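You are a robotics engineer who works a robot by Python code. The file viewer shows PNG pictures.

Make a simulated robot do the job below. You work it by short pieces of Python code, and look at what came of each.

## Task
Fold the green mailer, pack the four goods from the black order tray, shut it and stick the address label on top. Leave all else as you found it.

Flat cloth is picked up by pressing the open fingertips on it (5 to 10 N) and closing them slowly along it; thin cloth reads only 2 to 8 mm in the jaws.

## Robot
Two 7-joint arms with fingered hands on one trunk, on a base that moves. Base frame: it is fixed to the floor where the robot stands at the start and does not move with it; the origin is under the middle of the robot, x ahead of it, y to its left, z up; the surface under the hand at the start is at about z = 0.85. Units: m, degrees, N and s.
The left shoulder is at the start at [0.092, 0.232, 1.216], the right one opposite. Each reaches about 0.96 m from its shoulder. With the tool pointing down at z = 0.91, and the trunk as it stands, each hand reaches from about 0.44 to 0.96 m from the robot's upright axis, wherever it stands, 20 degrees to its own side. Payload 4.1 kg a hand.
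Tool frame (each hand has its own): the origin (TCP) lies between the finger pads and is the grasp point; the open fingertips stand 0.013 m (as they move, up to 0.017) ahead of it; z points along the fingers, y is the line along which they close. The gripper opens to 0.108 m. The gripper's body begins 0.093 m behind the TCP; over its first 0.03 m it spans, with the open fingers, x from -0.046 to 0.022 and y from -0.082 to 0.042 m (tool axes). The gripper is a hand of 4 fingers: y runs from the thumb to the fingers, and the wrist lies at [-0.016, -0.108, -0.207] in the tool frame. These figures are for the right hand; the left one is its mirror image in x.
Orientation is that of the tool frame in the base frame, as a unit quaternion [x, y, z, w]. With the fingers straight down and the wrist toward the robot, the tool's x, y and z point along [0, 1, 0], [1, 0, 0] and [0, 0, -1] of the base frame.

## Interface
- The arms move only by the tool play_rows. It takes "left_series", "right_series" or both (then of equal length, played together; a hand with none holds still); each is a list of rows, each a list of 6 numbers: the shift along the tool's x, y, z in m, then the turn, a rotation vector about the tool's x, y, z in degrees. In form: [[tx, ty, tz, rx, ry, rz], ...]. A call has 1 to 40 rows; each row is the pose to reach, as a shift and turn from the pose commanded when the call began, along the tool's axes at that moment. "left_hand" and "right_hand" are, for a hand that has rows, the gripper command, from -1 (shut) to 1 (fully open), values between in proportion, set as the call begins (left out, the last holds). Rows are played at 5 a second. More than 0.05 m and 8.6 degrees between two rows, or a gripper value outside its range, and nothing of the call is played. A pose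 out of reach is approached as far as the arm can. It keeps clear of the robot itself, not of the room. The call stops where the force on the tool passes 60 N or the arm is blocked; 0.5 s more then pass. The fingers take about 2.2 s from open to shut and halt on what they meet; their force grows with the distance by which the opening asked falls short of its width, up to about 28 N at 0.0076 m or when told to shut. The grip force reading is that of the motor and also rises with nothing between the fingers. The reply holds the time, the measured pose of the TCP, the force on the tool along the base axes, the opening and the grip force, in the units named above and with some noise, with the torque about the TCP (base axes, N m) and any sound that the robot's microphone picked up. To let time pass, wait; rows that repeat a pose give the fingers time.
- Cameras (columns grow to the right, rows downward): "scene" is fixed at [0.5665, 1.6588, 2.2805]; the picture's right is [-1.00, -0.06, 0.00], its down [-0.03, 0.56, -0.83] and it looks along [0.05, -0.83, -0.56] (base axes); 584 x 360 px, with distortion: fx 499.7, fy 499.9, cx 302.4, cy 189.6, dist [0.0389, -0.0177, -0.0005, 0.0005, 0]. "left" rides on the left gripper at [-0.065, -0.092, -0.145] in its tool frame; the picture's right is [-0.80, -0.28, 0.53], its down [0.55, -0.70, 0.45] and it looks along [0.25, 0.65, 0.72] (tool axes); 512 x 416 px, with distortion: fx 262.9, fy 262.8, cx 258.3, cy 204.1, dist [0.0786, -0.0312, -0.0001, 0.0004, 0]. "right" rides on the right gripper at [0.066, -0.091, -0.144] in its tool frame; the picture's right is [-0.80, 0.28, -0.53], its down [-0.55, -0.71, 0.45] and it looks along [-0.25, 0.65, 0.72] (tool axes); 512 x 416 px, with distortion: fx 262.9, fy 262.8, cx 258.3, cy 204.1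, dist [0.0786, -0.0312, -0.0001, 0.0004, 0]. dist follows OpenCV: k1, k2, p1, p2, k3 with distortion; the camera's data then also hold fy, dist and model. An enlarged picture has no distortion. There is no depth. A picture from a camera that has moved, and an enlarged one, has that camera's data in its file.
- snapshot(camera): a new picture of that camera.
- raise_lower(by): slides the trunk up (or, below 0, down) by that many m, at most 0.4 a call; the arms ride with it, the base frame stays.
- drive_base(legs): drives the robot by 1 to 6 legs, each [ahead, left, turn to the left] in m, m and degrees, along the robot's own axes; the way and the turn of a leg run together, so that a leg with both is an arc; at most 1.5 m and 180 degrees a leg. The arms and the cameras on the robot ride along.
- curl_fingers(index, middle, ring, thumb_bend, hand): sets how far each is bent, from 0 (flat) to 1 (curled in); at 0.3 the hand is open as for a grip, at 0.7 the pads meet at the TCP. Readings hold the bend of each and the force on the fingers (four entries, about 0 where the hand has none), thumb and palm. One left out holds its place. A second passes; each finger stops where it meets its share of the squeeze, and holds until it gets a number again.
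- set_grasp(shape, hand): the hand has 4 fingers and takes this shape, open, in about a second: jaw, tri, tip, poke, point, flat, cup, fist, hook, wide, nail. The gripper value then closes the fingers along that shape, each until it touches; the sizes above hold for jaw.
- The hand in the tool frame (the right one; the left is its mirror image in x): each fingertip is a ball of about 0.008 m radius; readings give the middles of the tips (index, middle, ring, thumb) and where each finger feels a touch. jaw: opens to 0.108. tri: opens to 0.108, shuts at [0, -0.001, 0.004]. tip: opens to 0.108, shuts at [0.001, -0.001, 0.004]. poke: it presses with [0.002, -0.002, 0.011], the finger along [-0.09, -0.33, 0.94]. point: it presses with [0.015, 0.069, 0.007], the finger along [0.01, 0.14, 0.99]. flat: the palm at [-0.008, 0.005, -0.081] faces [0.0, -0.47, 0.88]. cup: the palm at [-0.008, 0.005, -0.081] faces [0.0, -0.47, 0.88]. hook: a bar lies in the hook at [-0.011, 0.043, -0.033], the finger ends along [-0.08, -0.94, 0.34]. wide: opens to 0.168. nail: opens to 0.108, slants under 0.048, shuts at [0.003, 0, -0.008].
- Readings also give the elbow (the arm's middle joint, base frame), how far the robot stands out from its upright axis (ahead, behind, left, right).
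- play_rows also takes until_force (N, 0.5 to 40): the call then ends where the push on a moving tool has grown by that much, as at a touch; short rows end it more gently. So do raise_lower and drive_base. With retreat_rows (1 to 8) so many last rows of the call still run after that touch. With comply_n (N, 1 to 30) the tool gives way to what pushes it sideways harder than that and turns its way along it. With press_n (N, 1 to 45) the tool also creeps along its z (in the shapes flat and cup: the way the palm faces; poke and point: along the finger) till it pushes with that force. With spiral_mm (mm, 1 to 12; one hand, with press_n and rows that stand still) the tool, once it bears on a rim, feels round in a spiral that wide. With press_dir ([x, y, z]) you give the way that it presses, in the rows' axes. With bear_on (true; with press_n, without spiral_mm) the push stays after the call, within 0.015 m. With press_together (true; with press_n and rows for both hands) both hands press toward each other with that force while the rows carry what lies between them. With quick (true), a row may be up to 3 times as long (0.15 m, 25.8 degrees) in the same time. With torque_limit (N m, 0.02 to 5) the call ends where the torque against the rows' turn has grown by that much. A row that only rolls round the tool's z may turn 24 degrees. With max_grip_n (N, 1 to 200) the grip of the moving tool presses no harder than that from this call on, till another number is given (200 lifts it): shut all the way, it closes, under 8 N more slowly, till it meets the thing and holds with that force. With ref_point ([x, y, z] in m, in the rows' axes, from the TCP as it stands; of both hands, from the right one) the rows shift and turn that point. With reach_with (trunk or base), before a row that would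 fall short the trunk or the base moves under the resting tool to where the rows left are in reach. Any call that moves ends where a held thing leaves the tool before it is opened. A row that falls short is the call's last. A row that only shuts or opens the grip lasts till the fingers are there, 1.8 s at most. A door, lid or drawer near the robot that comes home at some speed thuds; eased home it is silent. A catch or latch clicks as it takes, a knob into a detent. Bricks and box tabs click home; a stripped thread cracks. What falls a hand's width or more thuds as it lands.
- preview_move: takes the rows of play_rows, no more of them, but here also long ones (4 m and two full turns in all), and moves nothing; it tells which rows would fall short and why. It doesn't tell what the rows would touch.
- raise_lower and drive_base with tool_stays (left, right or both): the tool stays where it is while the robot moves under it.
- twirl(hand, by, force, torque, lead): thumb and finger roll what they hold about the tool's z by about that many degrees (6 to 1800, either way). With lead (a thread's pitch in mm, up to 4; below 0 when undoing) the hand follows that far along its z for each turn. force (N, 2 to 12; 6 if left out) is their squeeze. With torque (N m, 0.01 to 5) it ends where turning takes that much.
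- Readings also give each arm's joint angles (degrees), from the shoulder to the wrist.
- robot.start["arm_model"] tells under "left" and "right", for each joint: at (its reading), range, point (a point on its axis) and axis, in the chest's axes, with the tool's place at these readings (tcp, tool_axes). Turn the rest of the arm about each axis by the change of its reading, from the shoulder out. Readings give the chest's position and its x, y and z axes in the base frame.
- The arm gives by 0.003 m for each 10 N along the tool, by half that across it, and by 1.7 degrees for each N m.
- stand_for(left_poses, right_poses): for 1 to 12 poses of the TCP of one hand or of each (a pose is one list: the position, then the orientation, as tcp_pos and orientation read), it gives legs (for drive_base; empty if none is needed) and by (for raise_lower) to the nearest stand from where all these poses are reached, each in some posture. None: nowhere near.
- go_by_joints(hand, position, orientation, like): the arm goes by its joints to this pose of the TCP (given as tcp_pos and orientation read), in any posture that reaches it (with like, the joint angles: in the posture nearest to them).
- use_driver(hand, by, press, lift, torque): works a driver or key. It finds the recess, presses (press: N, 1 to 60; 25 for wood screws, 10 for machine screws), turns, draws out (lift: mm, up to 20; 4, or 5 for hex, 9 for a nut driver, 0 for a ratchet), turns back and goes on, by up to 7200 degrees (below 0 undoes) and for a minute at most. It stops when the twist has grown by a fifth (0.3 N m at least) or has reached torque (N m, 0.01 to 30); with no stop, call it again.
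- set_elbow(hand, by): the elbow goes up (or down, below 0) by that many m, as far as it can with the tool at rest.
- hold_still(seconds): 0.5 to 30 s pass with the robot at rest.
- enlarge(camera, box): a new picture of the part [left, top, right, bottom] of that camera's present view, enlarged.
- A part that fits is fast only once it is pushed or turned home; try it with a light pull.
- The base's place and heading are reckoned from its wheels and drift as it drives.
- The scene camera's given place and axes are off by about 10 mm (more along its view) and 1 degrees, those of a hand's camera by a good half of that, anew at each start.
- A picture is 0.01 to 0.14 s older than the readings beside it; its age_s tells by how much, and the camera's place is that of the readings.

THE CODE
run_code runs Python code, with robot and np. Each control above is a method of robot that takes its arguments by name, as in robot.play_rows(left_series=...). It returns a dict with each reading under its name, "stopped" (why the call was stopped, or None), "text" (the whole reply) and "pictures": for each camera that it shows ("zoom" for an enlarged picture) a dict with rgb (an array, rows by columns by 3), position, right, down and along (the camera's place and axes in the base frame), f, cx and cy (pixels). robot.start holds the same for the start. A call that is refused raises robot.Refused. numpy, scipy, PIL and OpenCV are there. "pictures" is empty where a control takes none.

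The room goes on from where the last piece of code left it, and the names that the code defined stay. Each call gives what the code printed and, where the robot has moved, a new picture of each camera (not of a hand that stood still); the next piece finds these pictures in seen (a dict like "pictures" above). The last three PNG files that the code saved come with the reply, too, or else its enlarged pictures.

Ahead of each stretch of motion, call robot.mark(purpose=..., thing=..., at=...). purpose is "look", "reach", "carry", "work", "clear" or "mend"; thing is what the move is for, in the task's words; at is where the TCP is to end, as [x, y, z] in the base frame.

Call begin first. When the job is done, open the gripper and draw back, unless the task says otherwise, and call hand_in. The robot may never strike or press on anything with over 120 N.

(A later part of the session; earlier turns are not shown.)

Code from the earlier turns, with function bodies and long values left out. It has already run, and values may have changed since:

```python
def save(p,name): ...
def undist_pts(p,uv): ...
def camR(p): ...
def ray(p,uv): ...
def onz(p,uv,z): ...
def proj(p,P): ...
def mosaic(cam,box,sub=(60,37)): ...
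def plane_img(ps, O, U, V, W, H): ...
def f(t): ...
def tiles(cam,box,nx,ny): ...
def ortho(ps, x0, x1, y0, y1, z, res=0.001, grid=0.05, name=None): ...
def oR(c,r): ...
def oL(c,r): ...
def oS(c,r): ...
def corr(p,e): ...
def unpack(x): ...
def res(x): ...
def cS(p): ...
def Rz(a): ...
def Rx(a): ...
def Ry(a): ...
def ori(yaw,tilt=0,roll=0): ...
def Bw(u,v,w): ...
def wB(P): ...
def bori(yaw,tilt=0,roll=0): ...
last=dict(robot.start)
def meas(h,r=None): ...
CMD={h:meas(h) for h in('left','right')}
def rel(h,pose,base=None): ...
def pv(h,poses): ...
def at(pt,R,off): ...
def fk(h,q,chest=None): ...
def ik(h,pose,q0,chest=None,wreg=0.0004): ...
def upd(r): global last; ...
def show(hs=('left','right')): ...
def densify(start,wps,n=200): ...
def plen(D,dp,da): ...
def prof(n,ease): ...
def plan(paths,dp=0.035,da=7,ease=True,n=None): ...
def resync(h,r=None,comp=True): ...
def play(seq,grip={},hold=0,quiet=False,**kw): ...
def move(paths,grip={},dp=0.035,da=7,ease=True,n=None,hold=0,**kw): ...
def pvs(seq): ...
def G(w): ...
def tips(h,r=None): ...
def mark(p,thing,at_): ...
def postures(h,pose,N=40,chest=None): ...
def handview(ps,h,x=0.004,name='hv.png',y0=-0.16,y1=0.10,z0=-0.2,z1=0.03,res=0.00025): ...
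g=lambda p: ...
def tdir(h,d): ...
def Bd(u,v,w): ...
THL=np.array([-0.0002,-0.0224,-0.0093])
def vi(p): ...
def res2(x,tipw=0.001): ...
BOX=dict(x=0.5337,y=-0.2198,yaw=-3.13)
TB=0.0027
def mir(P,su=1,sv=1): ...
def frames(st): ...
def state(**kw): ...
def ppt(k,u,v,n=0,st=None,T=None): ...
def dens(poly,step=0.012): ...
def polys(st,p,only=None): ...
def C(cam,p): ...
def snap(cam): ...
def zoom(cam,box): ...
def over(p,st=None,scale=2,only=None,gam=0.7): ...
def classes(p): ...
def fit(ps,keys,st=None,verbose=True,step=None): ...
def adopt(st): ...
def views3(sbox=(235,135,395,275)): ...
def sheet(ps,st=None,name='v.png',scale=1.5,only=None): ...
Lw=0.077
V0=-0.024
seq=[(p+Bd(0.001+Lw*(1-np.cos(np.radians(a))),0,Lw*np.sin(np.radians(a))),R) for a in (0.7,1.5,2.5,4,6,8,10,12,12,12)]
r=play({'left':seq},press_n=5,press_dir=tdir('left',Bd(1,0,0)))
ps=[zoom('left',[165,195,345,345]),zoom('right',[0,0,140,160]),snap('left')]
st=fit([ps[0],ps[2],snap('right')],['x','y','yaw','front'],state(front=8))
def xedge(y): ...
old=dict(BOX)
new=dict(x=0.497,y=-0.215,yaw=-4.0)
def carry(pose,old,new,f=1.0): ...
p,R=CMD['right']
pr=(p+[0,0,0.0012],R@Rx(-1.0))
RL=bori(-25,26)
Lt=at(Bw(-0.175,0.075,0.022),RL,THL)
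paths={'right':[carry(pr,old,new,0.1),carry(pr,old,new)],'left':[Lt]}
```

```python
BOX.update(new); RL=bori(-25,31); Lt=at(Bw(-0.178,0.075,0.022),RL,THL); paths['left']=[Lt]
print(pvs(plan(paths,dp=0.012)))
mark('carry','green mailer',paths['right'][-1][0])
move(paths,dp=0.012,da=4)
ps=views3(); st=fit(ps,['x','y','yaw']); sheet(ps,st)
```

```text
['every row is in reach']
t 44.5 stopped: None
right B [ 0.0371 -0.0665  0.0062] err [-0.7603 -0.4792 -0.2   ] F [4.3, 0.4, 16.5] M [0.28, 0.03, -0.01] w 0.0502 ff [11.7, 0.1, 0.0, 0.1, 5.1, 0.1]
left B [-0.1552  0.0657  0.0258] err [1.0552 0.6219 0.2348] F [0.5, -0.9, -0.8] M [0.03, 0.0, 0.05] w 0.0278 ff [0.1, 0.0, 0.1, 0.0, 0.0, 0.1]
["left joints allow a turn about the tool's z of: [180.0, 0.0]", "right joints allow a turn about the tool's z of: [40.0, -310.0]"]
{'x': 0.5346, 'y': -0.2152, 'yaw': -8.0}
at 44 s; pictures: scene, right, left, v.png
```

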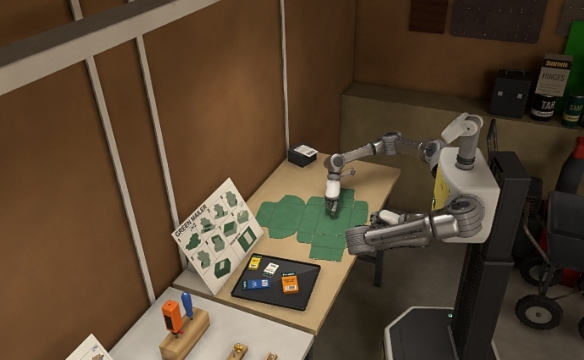

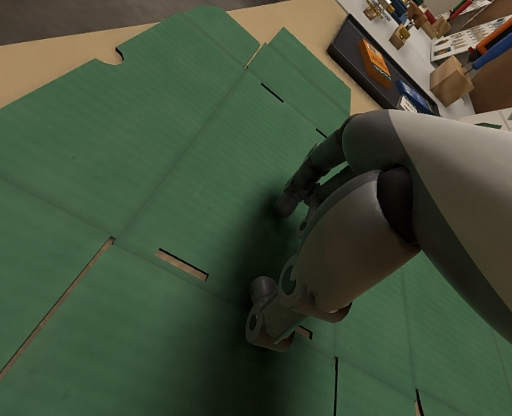

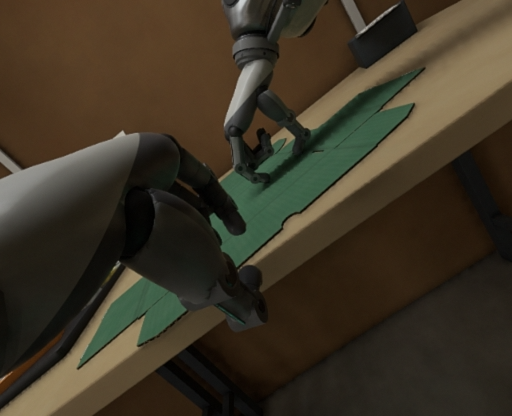

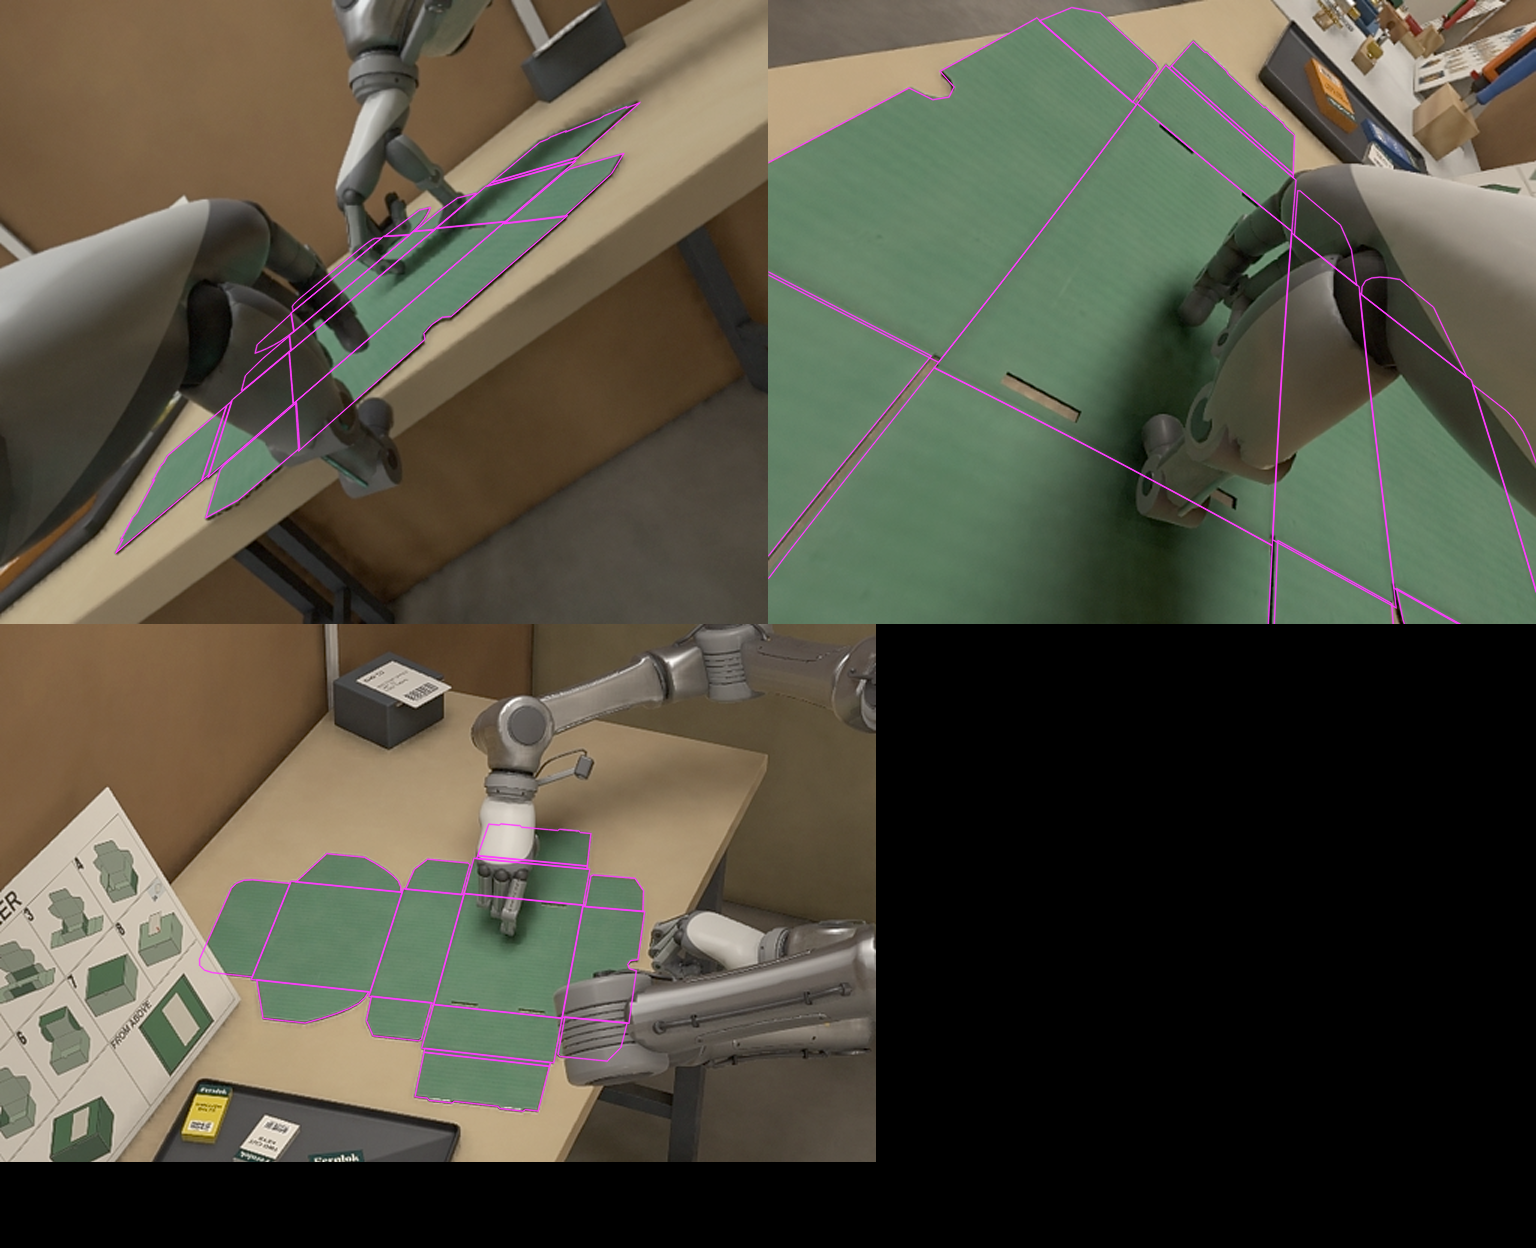

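```python
st=fit([snap('left'),snap('right')],['x','y','yaw'],st); adopt(st)
resync('right')
mark('mend','green mailer floor',Bw(0.03,-0.058,0.016))
move({'right':[(CMD['right'][0]+[0,0,0.012],CMD['right'][1]),(Bw(0.03,-0.058,0.034),bori(85,-0.7))]},dp=0.02)
upd(robot.set_grasp(shape='jaw',hand='right'))
move({'right':[(Bw(0.03,-0.058,0.018),bori(85,-0.7))]},grip={'right':G(0.072)},n=4)
r=play({'right':[CMD['right']]*4},press_n=12,press_dir=tdir('right',[0,0,-1]))
print(r['right_fingertips'],r.get('right_touch'),wB(tips('right')))
```

```text
{'x': 0.5344, 'y': -0.2155, 'yaw': -8.0}
t 45.8 stopped: None
right B [ 0.0279 -0.0598  0.0254] err [-2.3618 -1.454  -8.6   ] F [0.1, 0.9, -0.2] M [0.03, 0.03, 0.0] w 0.0503 ff [0.0, 0.1, 0.1, 0.1, 0.0, 0.0]
["right joints allow a turn about the tool's z of: [30.0, -310.0]"]
t 48.0 stopped: None
right B [ 0.0271 -0.0565  0.0165] err [-2.6618  1.846  -1.5   ] F [0.3, 2.0, 13.2] M [0.57, -0.22, 0.03] w 0.0714 ff [2.6, 10.5, 0.1, 0.0, 0.1, 0.0]
["right joints allow a turn about the tool's z of: [30.0, -310.0]"]
t 49.0 stopped: None
right B [ 0.0282 -0.0571  0.0167] err [0. 0. 0.] F [-1.2, 2.7, 12.0] M [0.59, -0.24, 0.08] w 0.0737 ff [0.0, 12.1, 0.0, 0.0, 0.1, 0.1]
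["right joints allow a turn about the tool's z of: [30.0, -310.0]"]
[[0.0075, 0.0437, 0.0049], [-0.01, 0.0446, 0.0041], [-0.0268, 0.0445, 0.0004], [-0.0043, -0.0435, 0.003]] [None, [-0.0107, 0.0448, 0.0127], None, None] [[ 0.0242 -0.0129  0.0118]
 [ 0.0417 -0.0134  0.0127]
 [ 0.0584 -0.0148  0.0164]
 [ 0.0291 -0.1008  0.0137]]
at 49 s; pictures: scene, right
```

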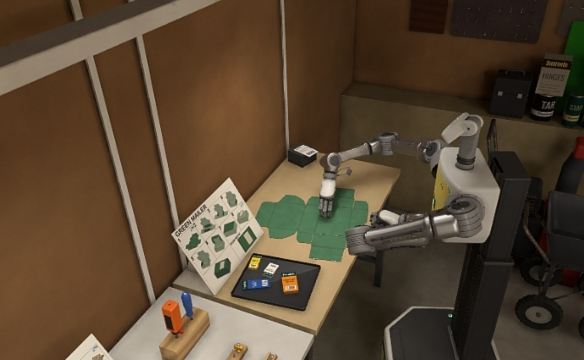

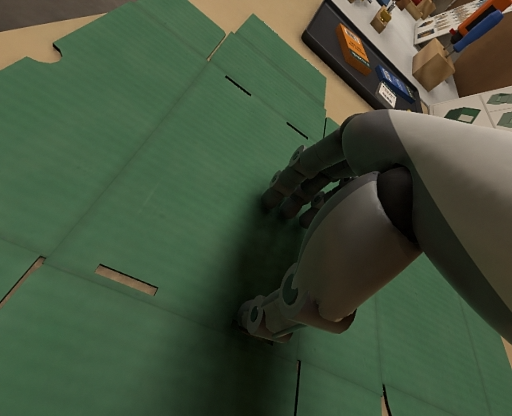

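```python
def resync(h,r=None,comp=True):
    r=r or last; p,R=meas(h,r); Fv=np.array(r[h+'_force'],float)
    if comp and np.linalg.norm(Fv)>1.8: p=p-Fv*np.array([0.00025,0.00025,0.0005])
    CMD[h]=(p,R)
def free(h):
    # after a move that ends in free air: trust the reading if my book is off
    p,R=meas(h)
    if np.linalg.norm(last[h+'_force'])<1.8 and np.linalg.norm(p-CMD[h][0])>0.0028: CMD[h]=(p,CMD[h][1]); print(h,'book reset')
resync('right'); p,R=CMD['right']
old=dict(BOX); new=dict(x=0.496,y=-0.215,yaw=-4.0)
pr=(p,R@Rx(-1.6))
mark('carry','green mailer',carry(pr,old,new)[0])
seq=[(p,R@Rx(-0.8)),pr]+[carry(pr,old,new,f) for f in prof(7,True)]
r=play({'right':seq},hold=1,press_n=13,bear_on=True,press_dir=tdir('right',[0,0,-1]))
BOX.update(new)
ps=views3(); st=fit(ps,['x','y','yaw']); sheet(ps,st)
```

```text
t 51.2 stopped: None
right B [-0.0047 -0.0602  0.0152] err [ 1.275 -0.225  6.5  ] F [5.1, -0.9, 13.0] M [0.47, -0.15, 0.09] w 0.0702 ff [4.4, 8.8, 0.0, 0.0, 4.4, 0.0]
["right joints allow a turn about the tool's z of: [40.0, -310.0]"]
{'x': 0.5174, 'y': -0.2113, 'yaw': -12.4}
at 51 s; pictures: scene, right, v.png
```

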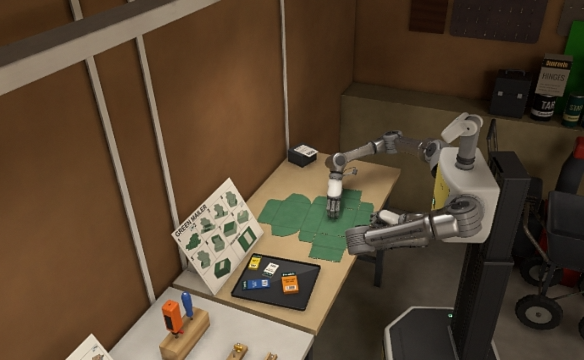

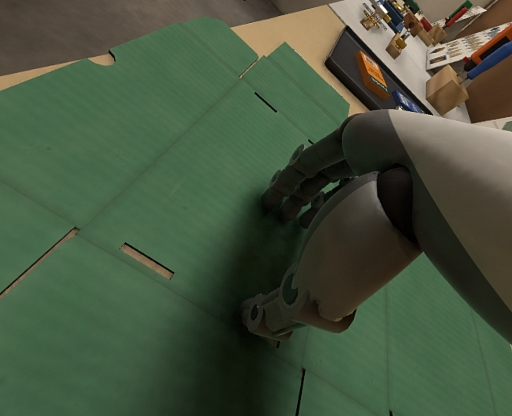

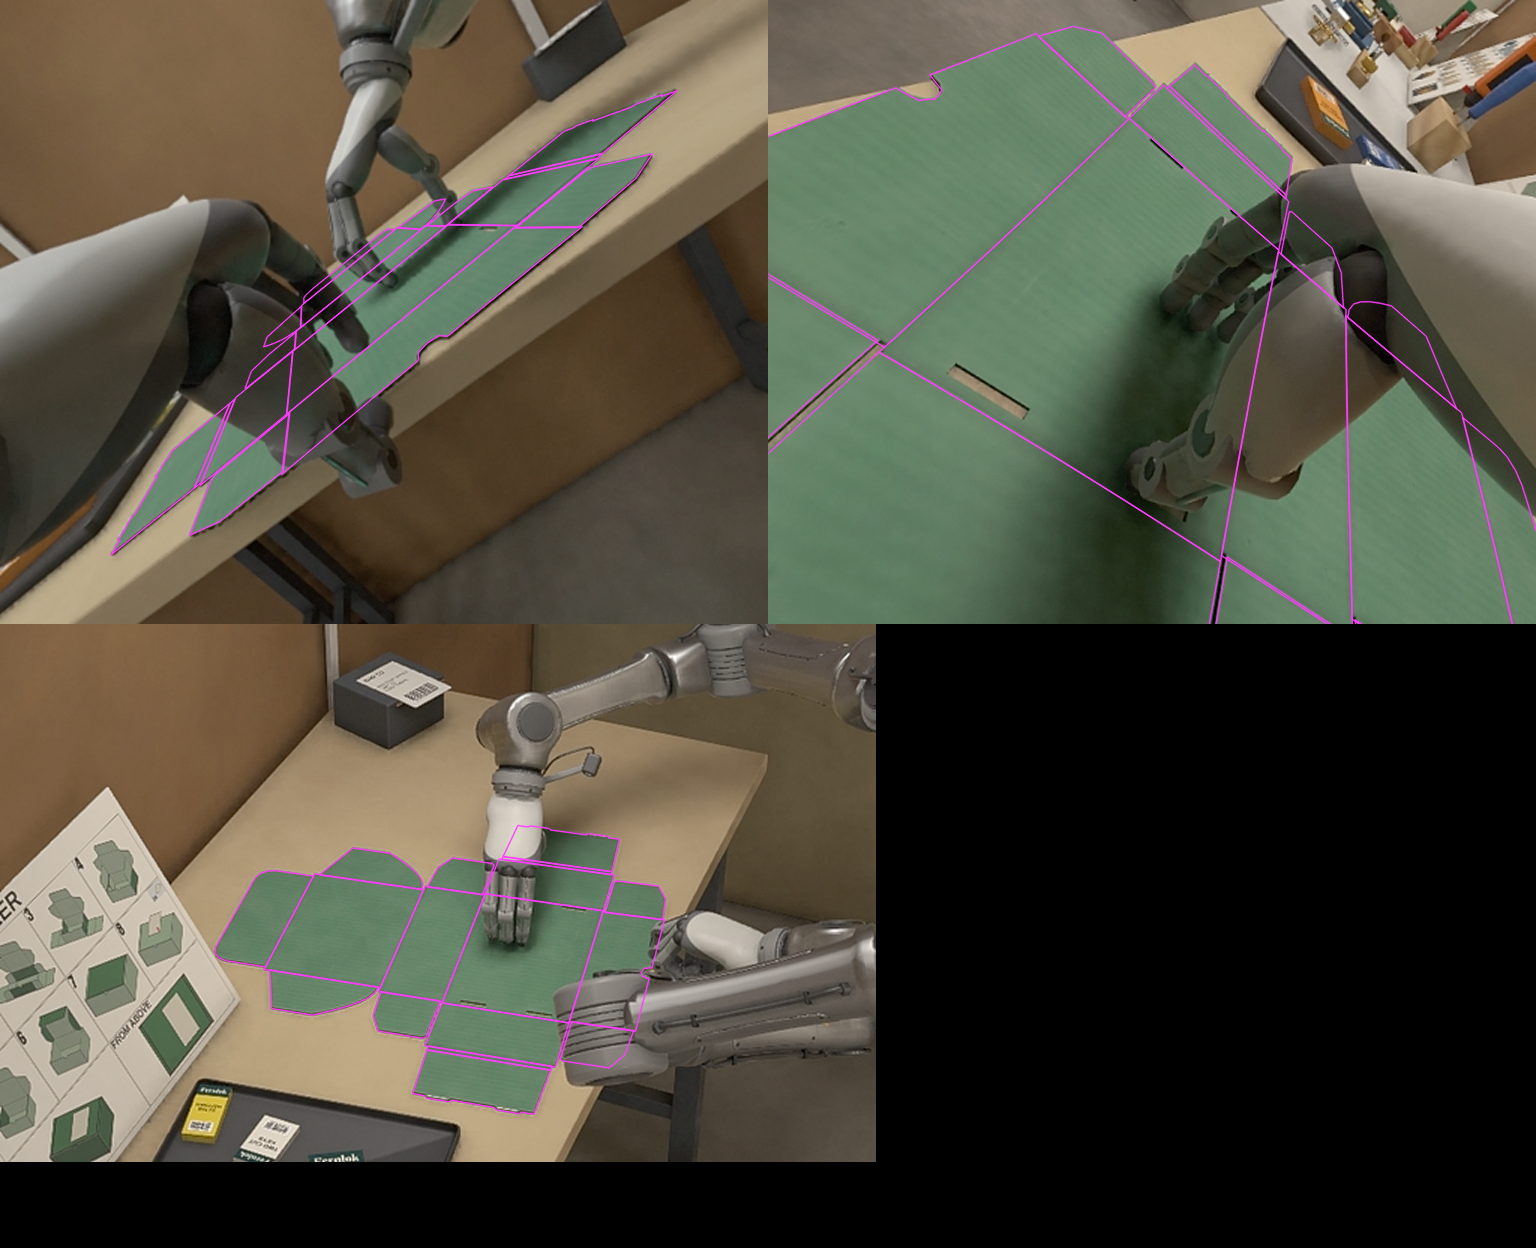

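```python
adopt(st); print(wB(tips('right')), last['right_fingertips'])
print('overhang',[(v,round(xedge(Bw(-0.1526,v,0)[1])-Bw(-0.1526,v,0)[0],3)) for v in (0.05,0.08,0.095,0.11)])
resync('left'); print(wB(tips('left')))
VF=0.094
def fw(th,rho,tilt,yaw=-18,off=0.0095,v=None):
    t=np.radians(th)
    return at(Bw(-0.0755-rho*np.cos(t)-off*np.sin(t),VF if v is None else v,TB/2+rho*np.sin(t)-off*np.cos(t)),bori(yaw,tilt),THL)
RL=bori(-18,31)
path=[at(Bw(-0.170,VF,0.012),RL,THL),at(Bw(-0.168,VF,-0.002),RL,THL),at(Bw(-0.161,VF,-0.0075),RL,THL),at(Bw(-0.1535,VF,-0.007),RL,THL),fw(5,0.077,31),fw(10,0.076,31),fw(15,0.071,31),fw(22,0.067,30),fw(30,0.065,28),fw(38,0.065,26),fw(45,0.065,24)]
print(pvs(plan({'left':path},dp=0.008)))
```

```text
[[ 0.005  -0.0182  0.012 ]
 [ 0.0242 -0.0169  0.012 ]
 [ 0.0415 -0.0149  0.0159]
 [ 0.0255 -0.1042  0.0118]] [[0.0099, 0.0432, 0.004], [-0.0093, 0.0434, 0.0042], [-0.0268, 0.0445, 0.0004], [-0.0055, -0.0438, 0.0025]]
overhang [(0.05, np.float64(0.003)), (0.08, np.float64(0.007)), (0.095, np.float64(0.01)), (0.11, np.float64(0.012))]
[[-0.1686  0.0287  0.0426]
 [-0.2079  0.0525  0.0659]
 [-0.2109  0.0705  0.0704]
 [-0.2045  0.0412  0.0204]]
['every row is in reach']
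at 51 s; pictures: scene
```

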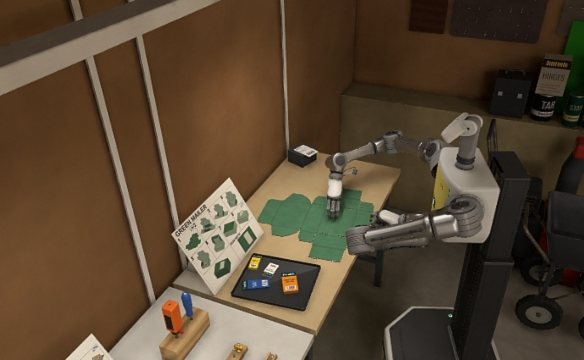

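```python
mark('reach','green mailer front wall',path[3][0])
move({'left':path[:2]},dp=0.025)
mark('work','green mailer front wall',path[6][0])
r=move({'left':path[2:7]},dp=0.005,hold=2)
print(wB(tips('left')), r.get('left_touch'),r.get('left_mean force')); show()
ps=views3(); st=fit(ps,['x','y','yaw','front'],state(front=13)); sheet(ps,st)
```

```text
t 52.7 stopped: None
left B [-0.1454  0.086   0.0012] err [-0.4326 -0.7346 -0.3652] F [0.1, -0.4, 0.4] M [-0.04, -0.05, -0.04] w 0.0278 ff [0.1, 0.0, 0.1, 0.1, 0.0, 0.0]
["left joints allow a turn about the tool's z of: [210.0, -70.0]"]
t 55.4 stopped: None
left B [-0.1244  0.0856  0.0138] err [-0.991  -1.0195 -0.3151] F [-1.8, 1.2, -3.2] M [-0.06, -0.07, 0.02] w 0.0291 ff [0.0, 0.1, 0.0, 0.0, 3.6, 0.0]
["left joints allow a turn about the tool's z of: [210.0, -60.0]"]
[[-0.1109  0.0792  0.032 ]
 [-0.1494  0.104   0.0555]
 [-0.1518  0.122   0.0602]
 [-0.1476  0.0929  0.0096]] [None, None, None, [0.001, -0.0187, -0.014]] [-2.56, 1.36, -2.99]
left B [-0.1244  0.0856  0.0138] err [-0.991  -1.0195 -0.3151] F [-1.8, 1.2, -3.2] M [-0.06, -0.07, 0.02] w 0.0291 ff [0.0, 0.1, 0.0, 0.0, 3.6, 0.0]
right B [ 0.0166 -0.0608  0.0151] err [ 0.475 -0.025  6.4  ] F [2.9, -0.5, 11.6] M [0.39, -0.2, 0.1] w 0.0724 ff [0.1, 11.1, 0.0, 0.0, 6.8, 0.0]
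{'x': 0.5164, 'y': -0.2115, 'yaw': -12.9, 'front': 14.5}
at 55 s; pictures: scene, left, v.png
```

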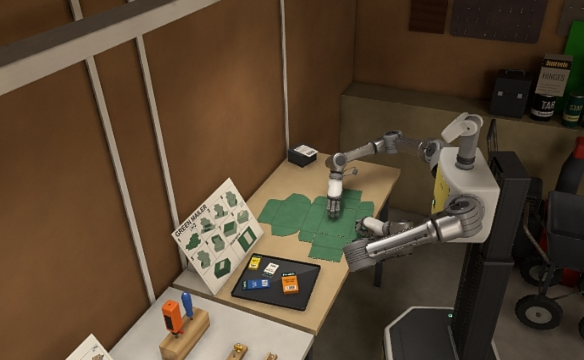

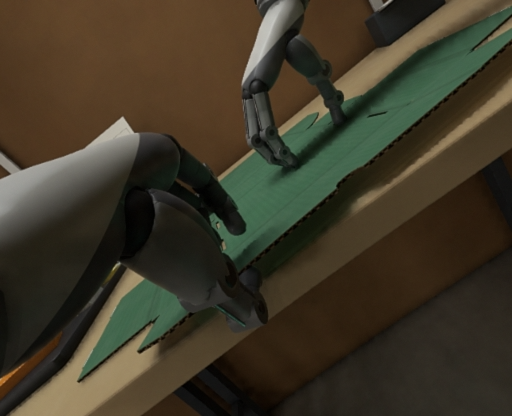

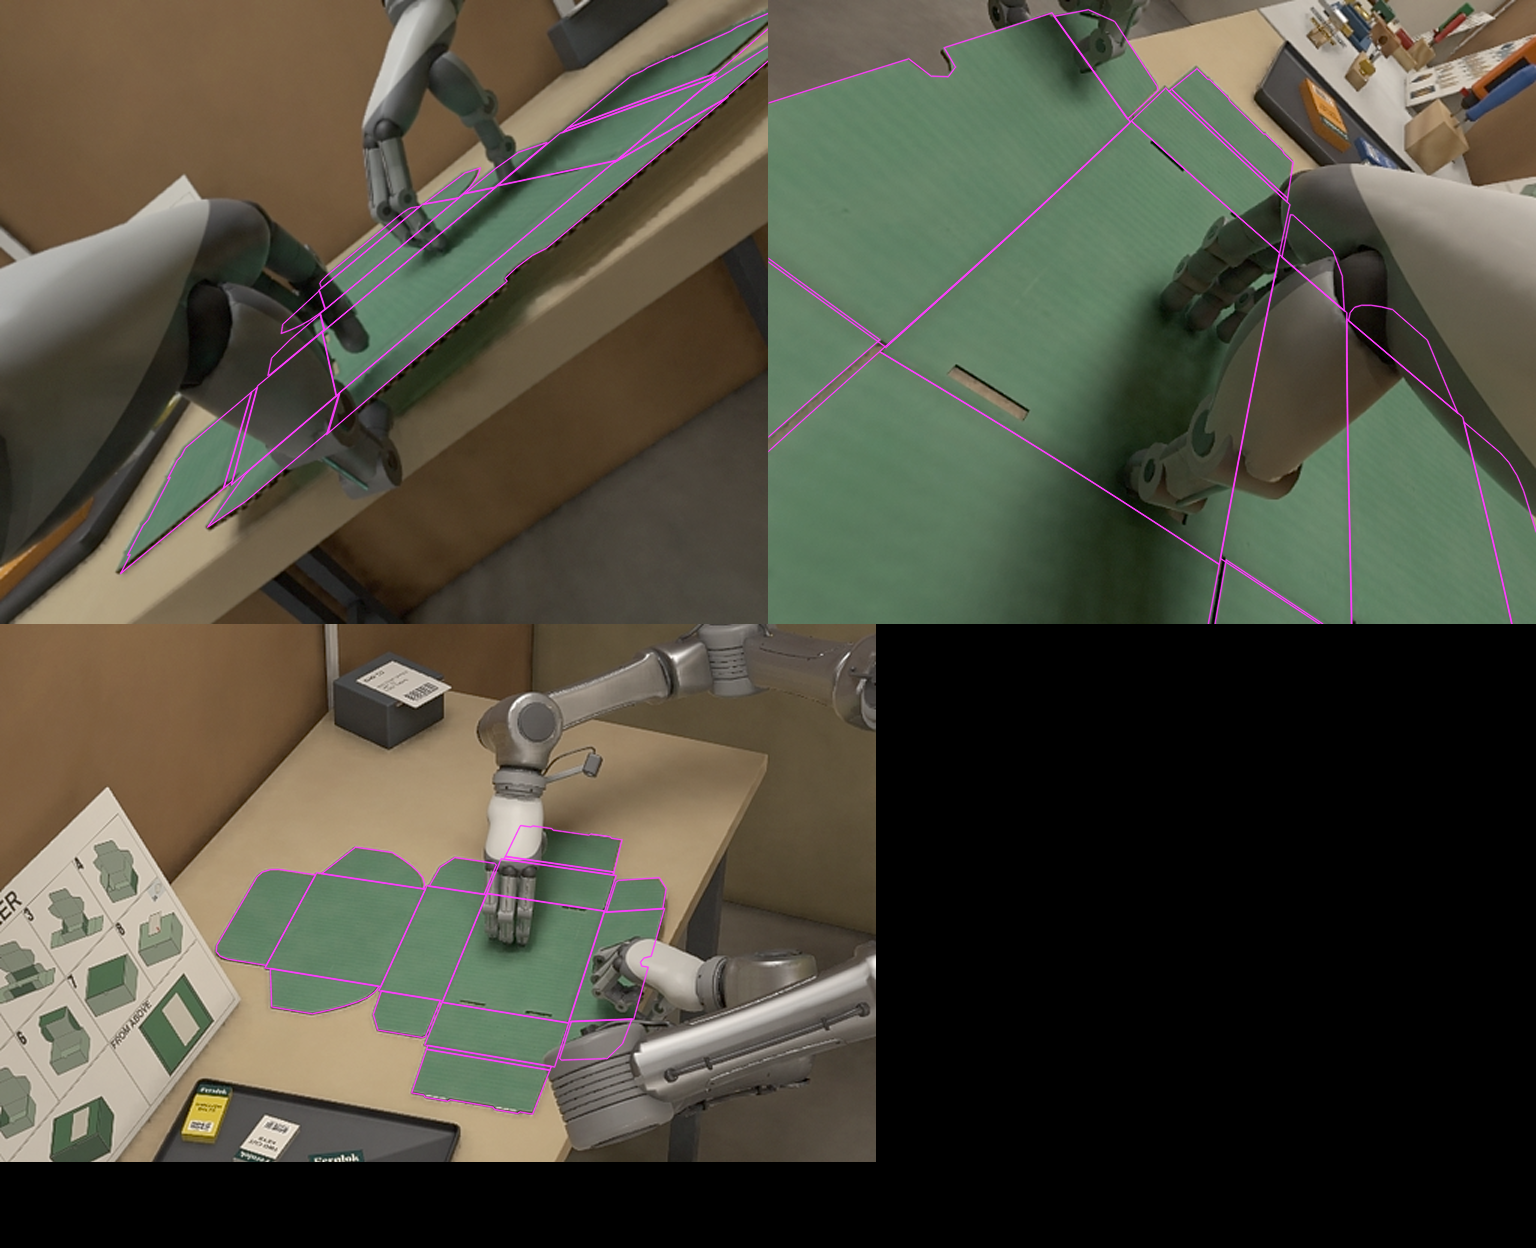

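```python
adopt(st)
mark('work','green mailer floor',meas('right')[0])
resync('right'); r=play({'right':[CMD['right']]*4},press_n=25,bear_on=True,press_dir=tdir('right',[0,0,-1]))
path=[fw(22,0.070,30),fw(30,0.069,28),fw(40,0.068,26),fw(50,0.068,24)]
mark('work','green mailer front wall',path[-1][0])
r=move({'left':path},dp=0.008,hold=2)
print(wB(tips('left'))[3], r.get('left_touch'),r.get('left_mean force')); show()
ps=views3(); st=fit(ps,['x','y','yaw','front'],state(front=47)); sheet(ps,st)
```

```text
t 56.7 stopped: None
right B [ 0.0187 -0.0594  0.0145] err [ 0.25   0.025 12.75 ] F [1.0, 0.1, 25.5] M [0.3, -0.2, -0.02] w 0.0737 ff [2.0, 14.4, 0.0, 0.1, 10.7, 0.1]
["right joints allow a turn about the tool's z of: [40.0, -310.0]"]
t 59.0 stopped: None
left B [-0.1031  0.0853  0.0493] err [-0.0649 -1.4449  1.3505] F [-3.6, 1.6, -1.8] M [-0.03, -0.06, 0.02] w 0.0281 ff [0.0, 0.0, 0.1, 0.0, 4.0, 0.1]
["left joints allow a turn about the tool's z of: [210.0, -30.0]"]
[-0.1248  0.0924  0.049 ] [None, None, None, [0.001, -0.0151, -0.0112]] [-2.71, 1.25, -2.28]
left B [-0.1031  0.0853  0.0493] err [-0.0649 -1.4449  1.3505] F [-3.6, 1.6, -1.8] M [-0.03, -0.06, 0.02] w 0.0281 ff [0.0, 0.0, 0.1, 0.0, 4.0, 0.1]
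right B [ 0.0186 -0.059   0.0134] err [ 0.25   0.425 11.65 ] F [3.1, -0.7, 24.0] M [0.48, -0.14, 0.06] w 0.0704 ff [7.3, 9.8, 0.0, 0.0, 8.4, 0.0]
{'x': 0.5163, 'y': -0.2103, 'yaw': -13.5, 'front': 49.8}
at 59 s; pictures: scene, left, v.png
```

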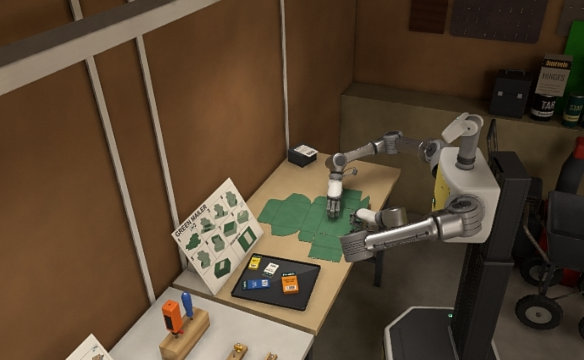

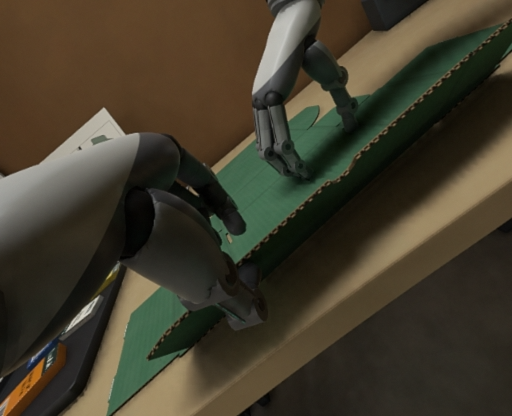

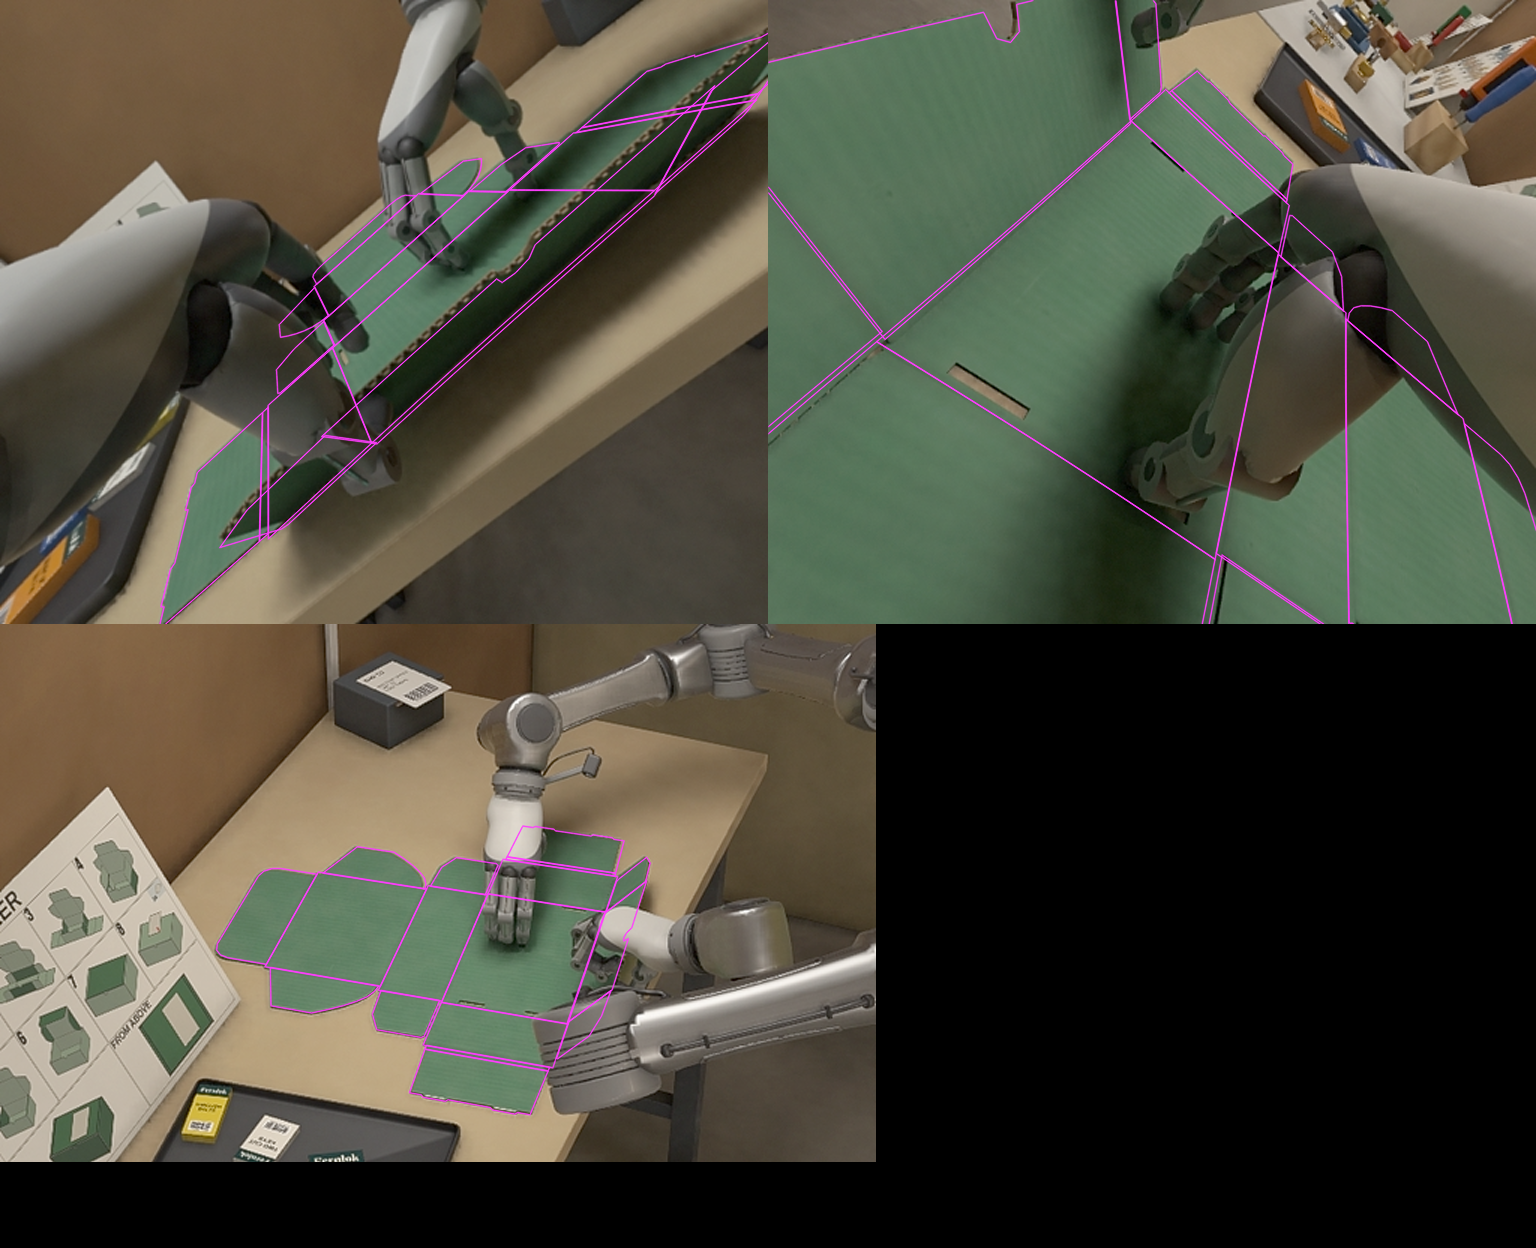

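```python
adopt(st)
path=[fw(38,0.067,24,-14,v=0.09),fw(27,0.067,26,-10,v=0.08),fw(27,0.067,26,0,v=0.045)]
print(pvs(plan({'left':path+[fw(a,0.066,24-(a-30)*0.15,0,v=0.045) for a in range(30,121,10)]},dp=0.015)))
mark('work','green mailer front wall',path[-1][0])
r=move({'left':path},dp=0.015,da=5)
print(wB(tips('left'))[3], r.get('left_touch')); show()
ps=views3(); st=fit(ps,['x','y','yaw','front'],state(front=37)); sheet(ps,st)
```

```text
['every row is in reach']
t 60.7 stopped: None
left B [-0.1166  0.0434  0.0257] err [-1.6593 -1.4985  0.9365] F [-0.4, 0.1, -1.2] M [0.06, 0.0, 0.01] w 0.0285 ff [0.0, 0.1, 0.0, 0.1, 0.6, 0.1]
["left joints allow a turn about the tool's z of: [170.0, 0.0]"]
[-0.1408  0.0439  0.0243] [None, None, None, [0.0, -0.0162, -0.0136]]
left B [-0.1166  0.0434  0.0257] err [-1.6593 -1.4985  0.9365] F [-0.4, 0.1, -1.2] M [0.06, 0.0, 0.01] w 0.0285 ff [0.0, 0.1, 0.0, 0.1, 0.6, 0.1]
right B [ 0.0196 -0.06    0.0136] err [ 0.25   0.425 11.85 ] F [1.9, 0.4, 23.8] M [0.46, -0.15, 0.09] w 0.0715 ff [7.5, 9.7, 0.0, 0.1, 8.8, 0.0]
{'x': 0.5168, 'y': -0.2118, 'yaw': -12.8, 'front': 31.9}
at 61 s; pictures: scene, left, v.png
```

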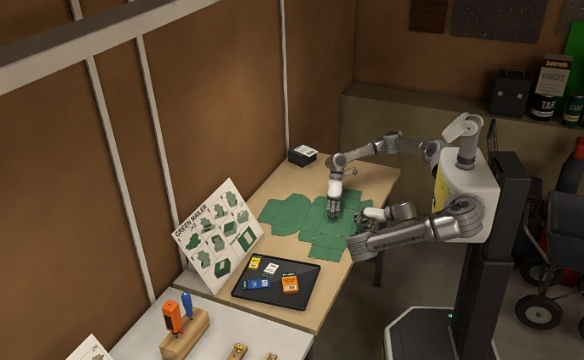

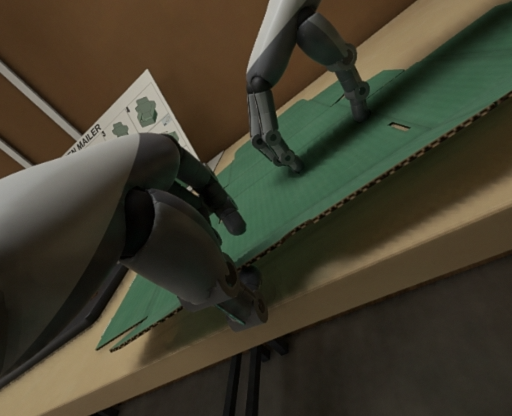

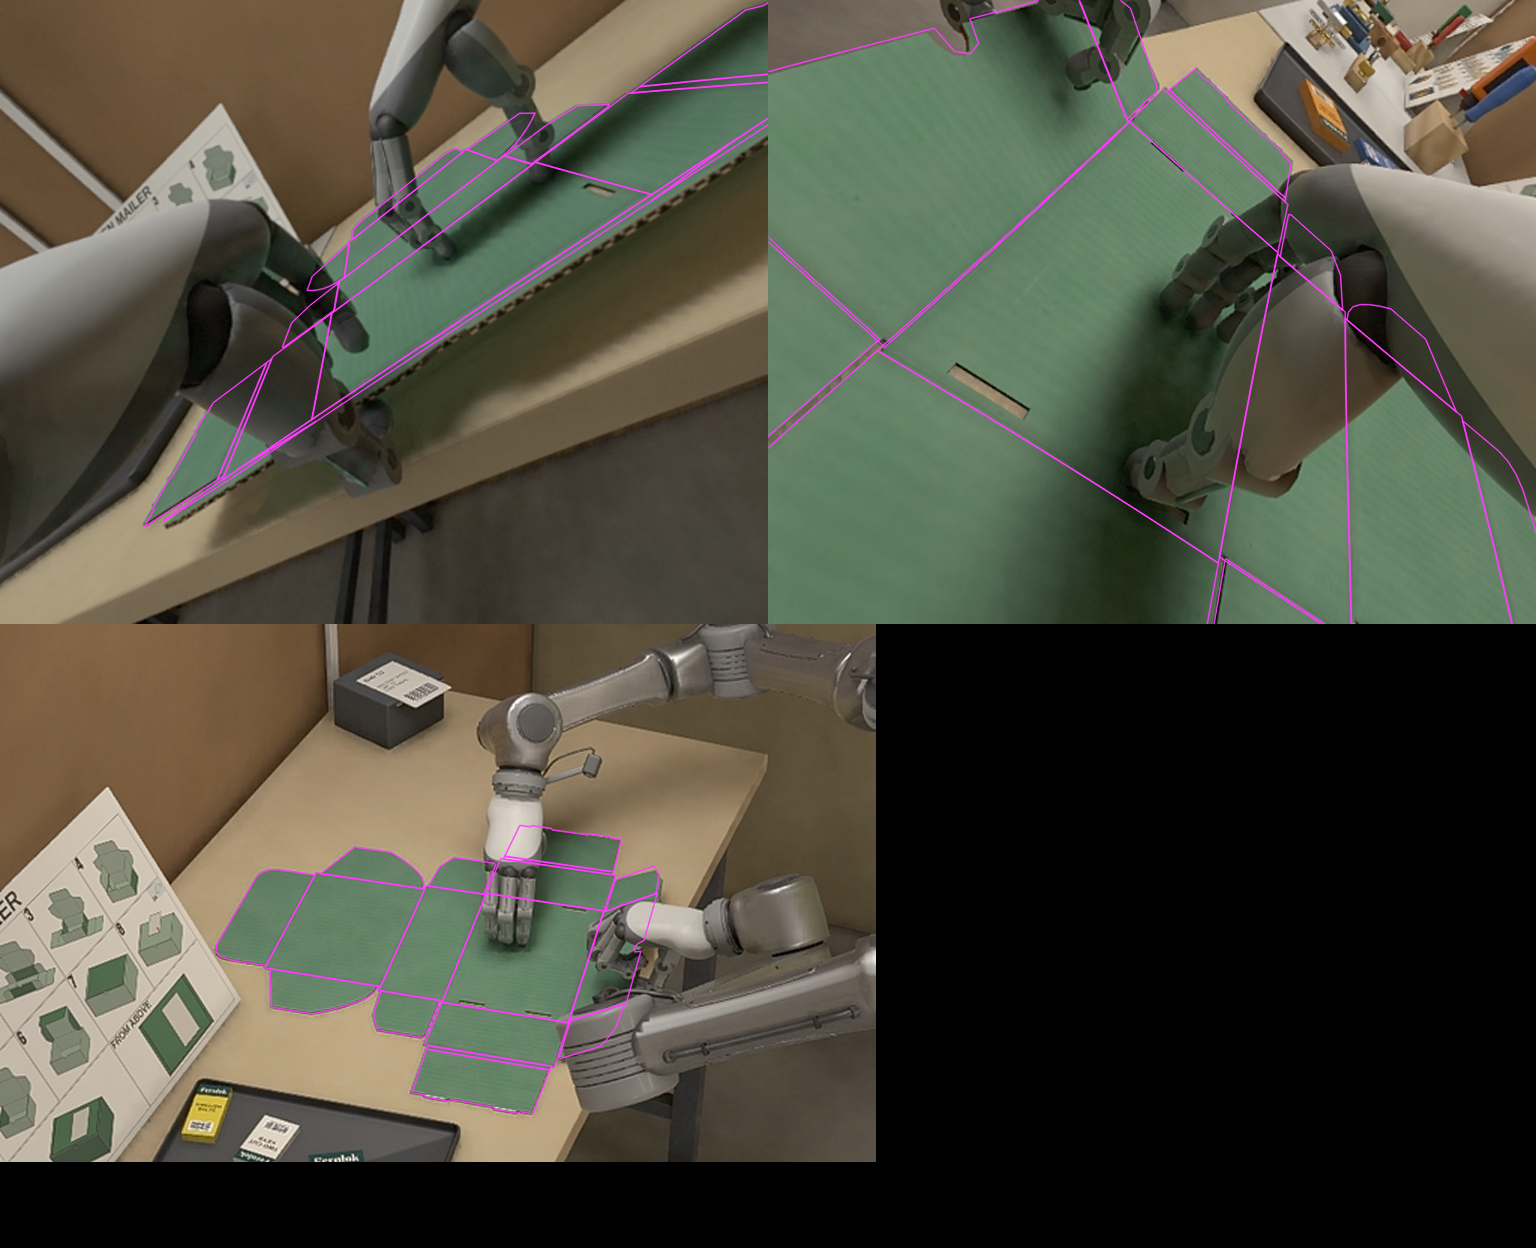

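```python
st['front']=27; adopt(st); VF=0.045
tl=lambda a: 26-(a-27)*0.14
path=[fw(a,0.066,tl(a),0) for a in range(32,123,6)]
mark('work','green mailer front wall',path[-1][0])
r=move({'left':path},dp=0.011,hold=2)
print(wB(tips('left'))[3], r.get('left_touch'),r.get('left_mean force')); show()
ps=views3(); st=fit(ps,['x','y','yaw','front'],state(front=120)); sheet(ps,st)
```

```text
t 63.9 stopped: None
left B [-0.0247  0.0433  0.058 ] err [-0.4433 -1.836  -0.2075] F [-2.1, 1.7, 1.5] M [0.03, 0.01, 0.01] w 0.0276 ff [0.1, 0.0, 0.0, 0.1, 2.7, 0.0]
["left joints allow a turn about the tool's z of: [120.0, -60.0]"]
[-0.0476  0.0428  0.0622] [None, None, None, [0.0045, -0.0155, -0.0007]] [-2.53, 1.3, 0.9]
left B [-0.0247  0.0433  0.058 ] err [-0.4433 -1.836  -0.2075] F [-2.1, 1.7, 1.5] M [0.03, 0.01, 0.01] w 0.0276 ff [0.1, 0.0, 0.0, 0.1, 2.7, 0.0]
right B [ 0.0179 -0.0584  0.0134] err [ 0.25   0.925 11.65 ] F [1.2, -0.7, 24.7] M [0.5, -0.16, 0.11] w 0.0704 ff [7.5, 10.6, 0.1, 0.0, 9.1, 0.0]
{'x': 0.5186, 'y': -0.2114, 'yaw': -13.2, 'front': 122.9}
at 64 s; pictures: scene, left, v.png
```

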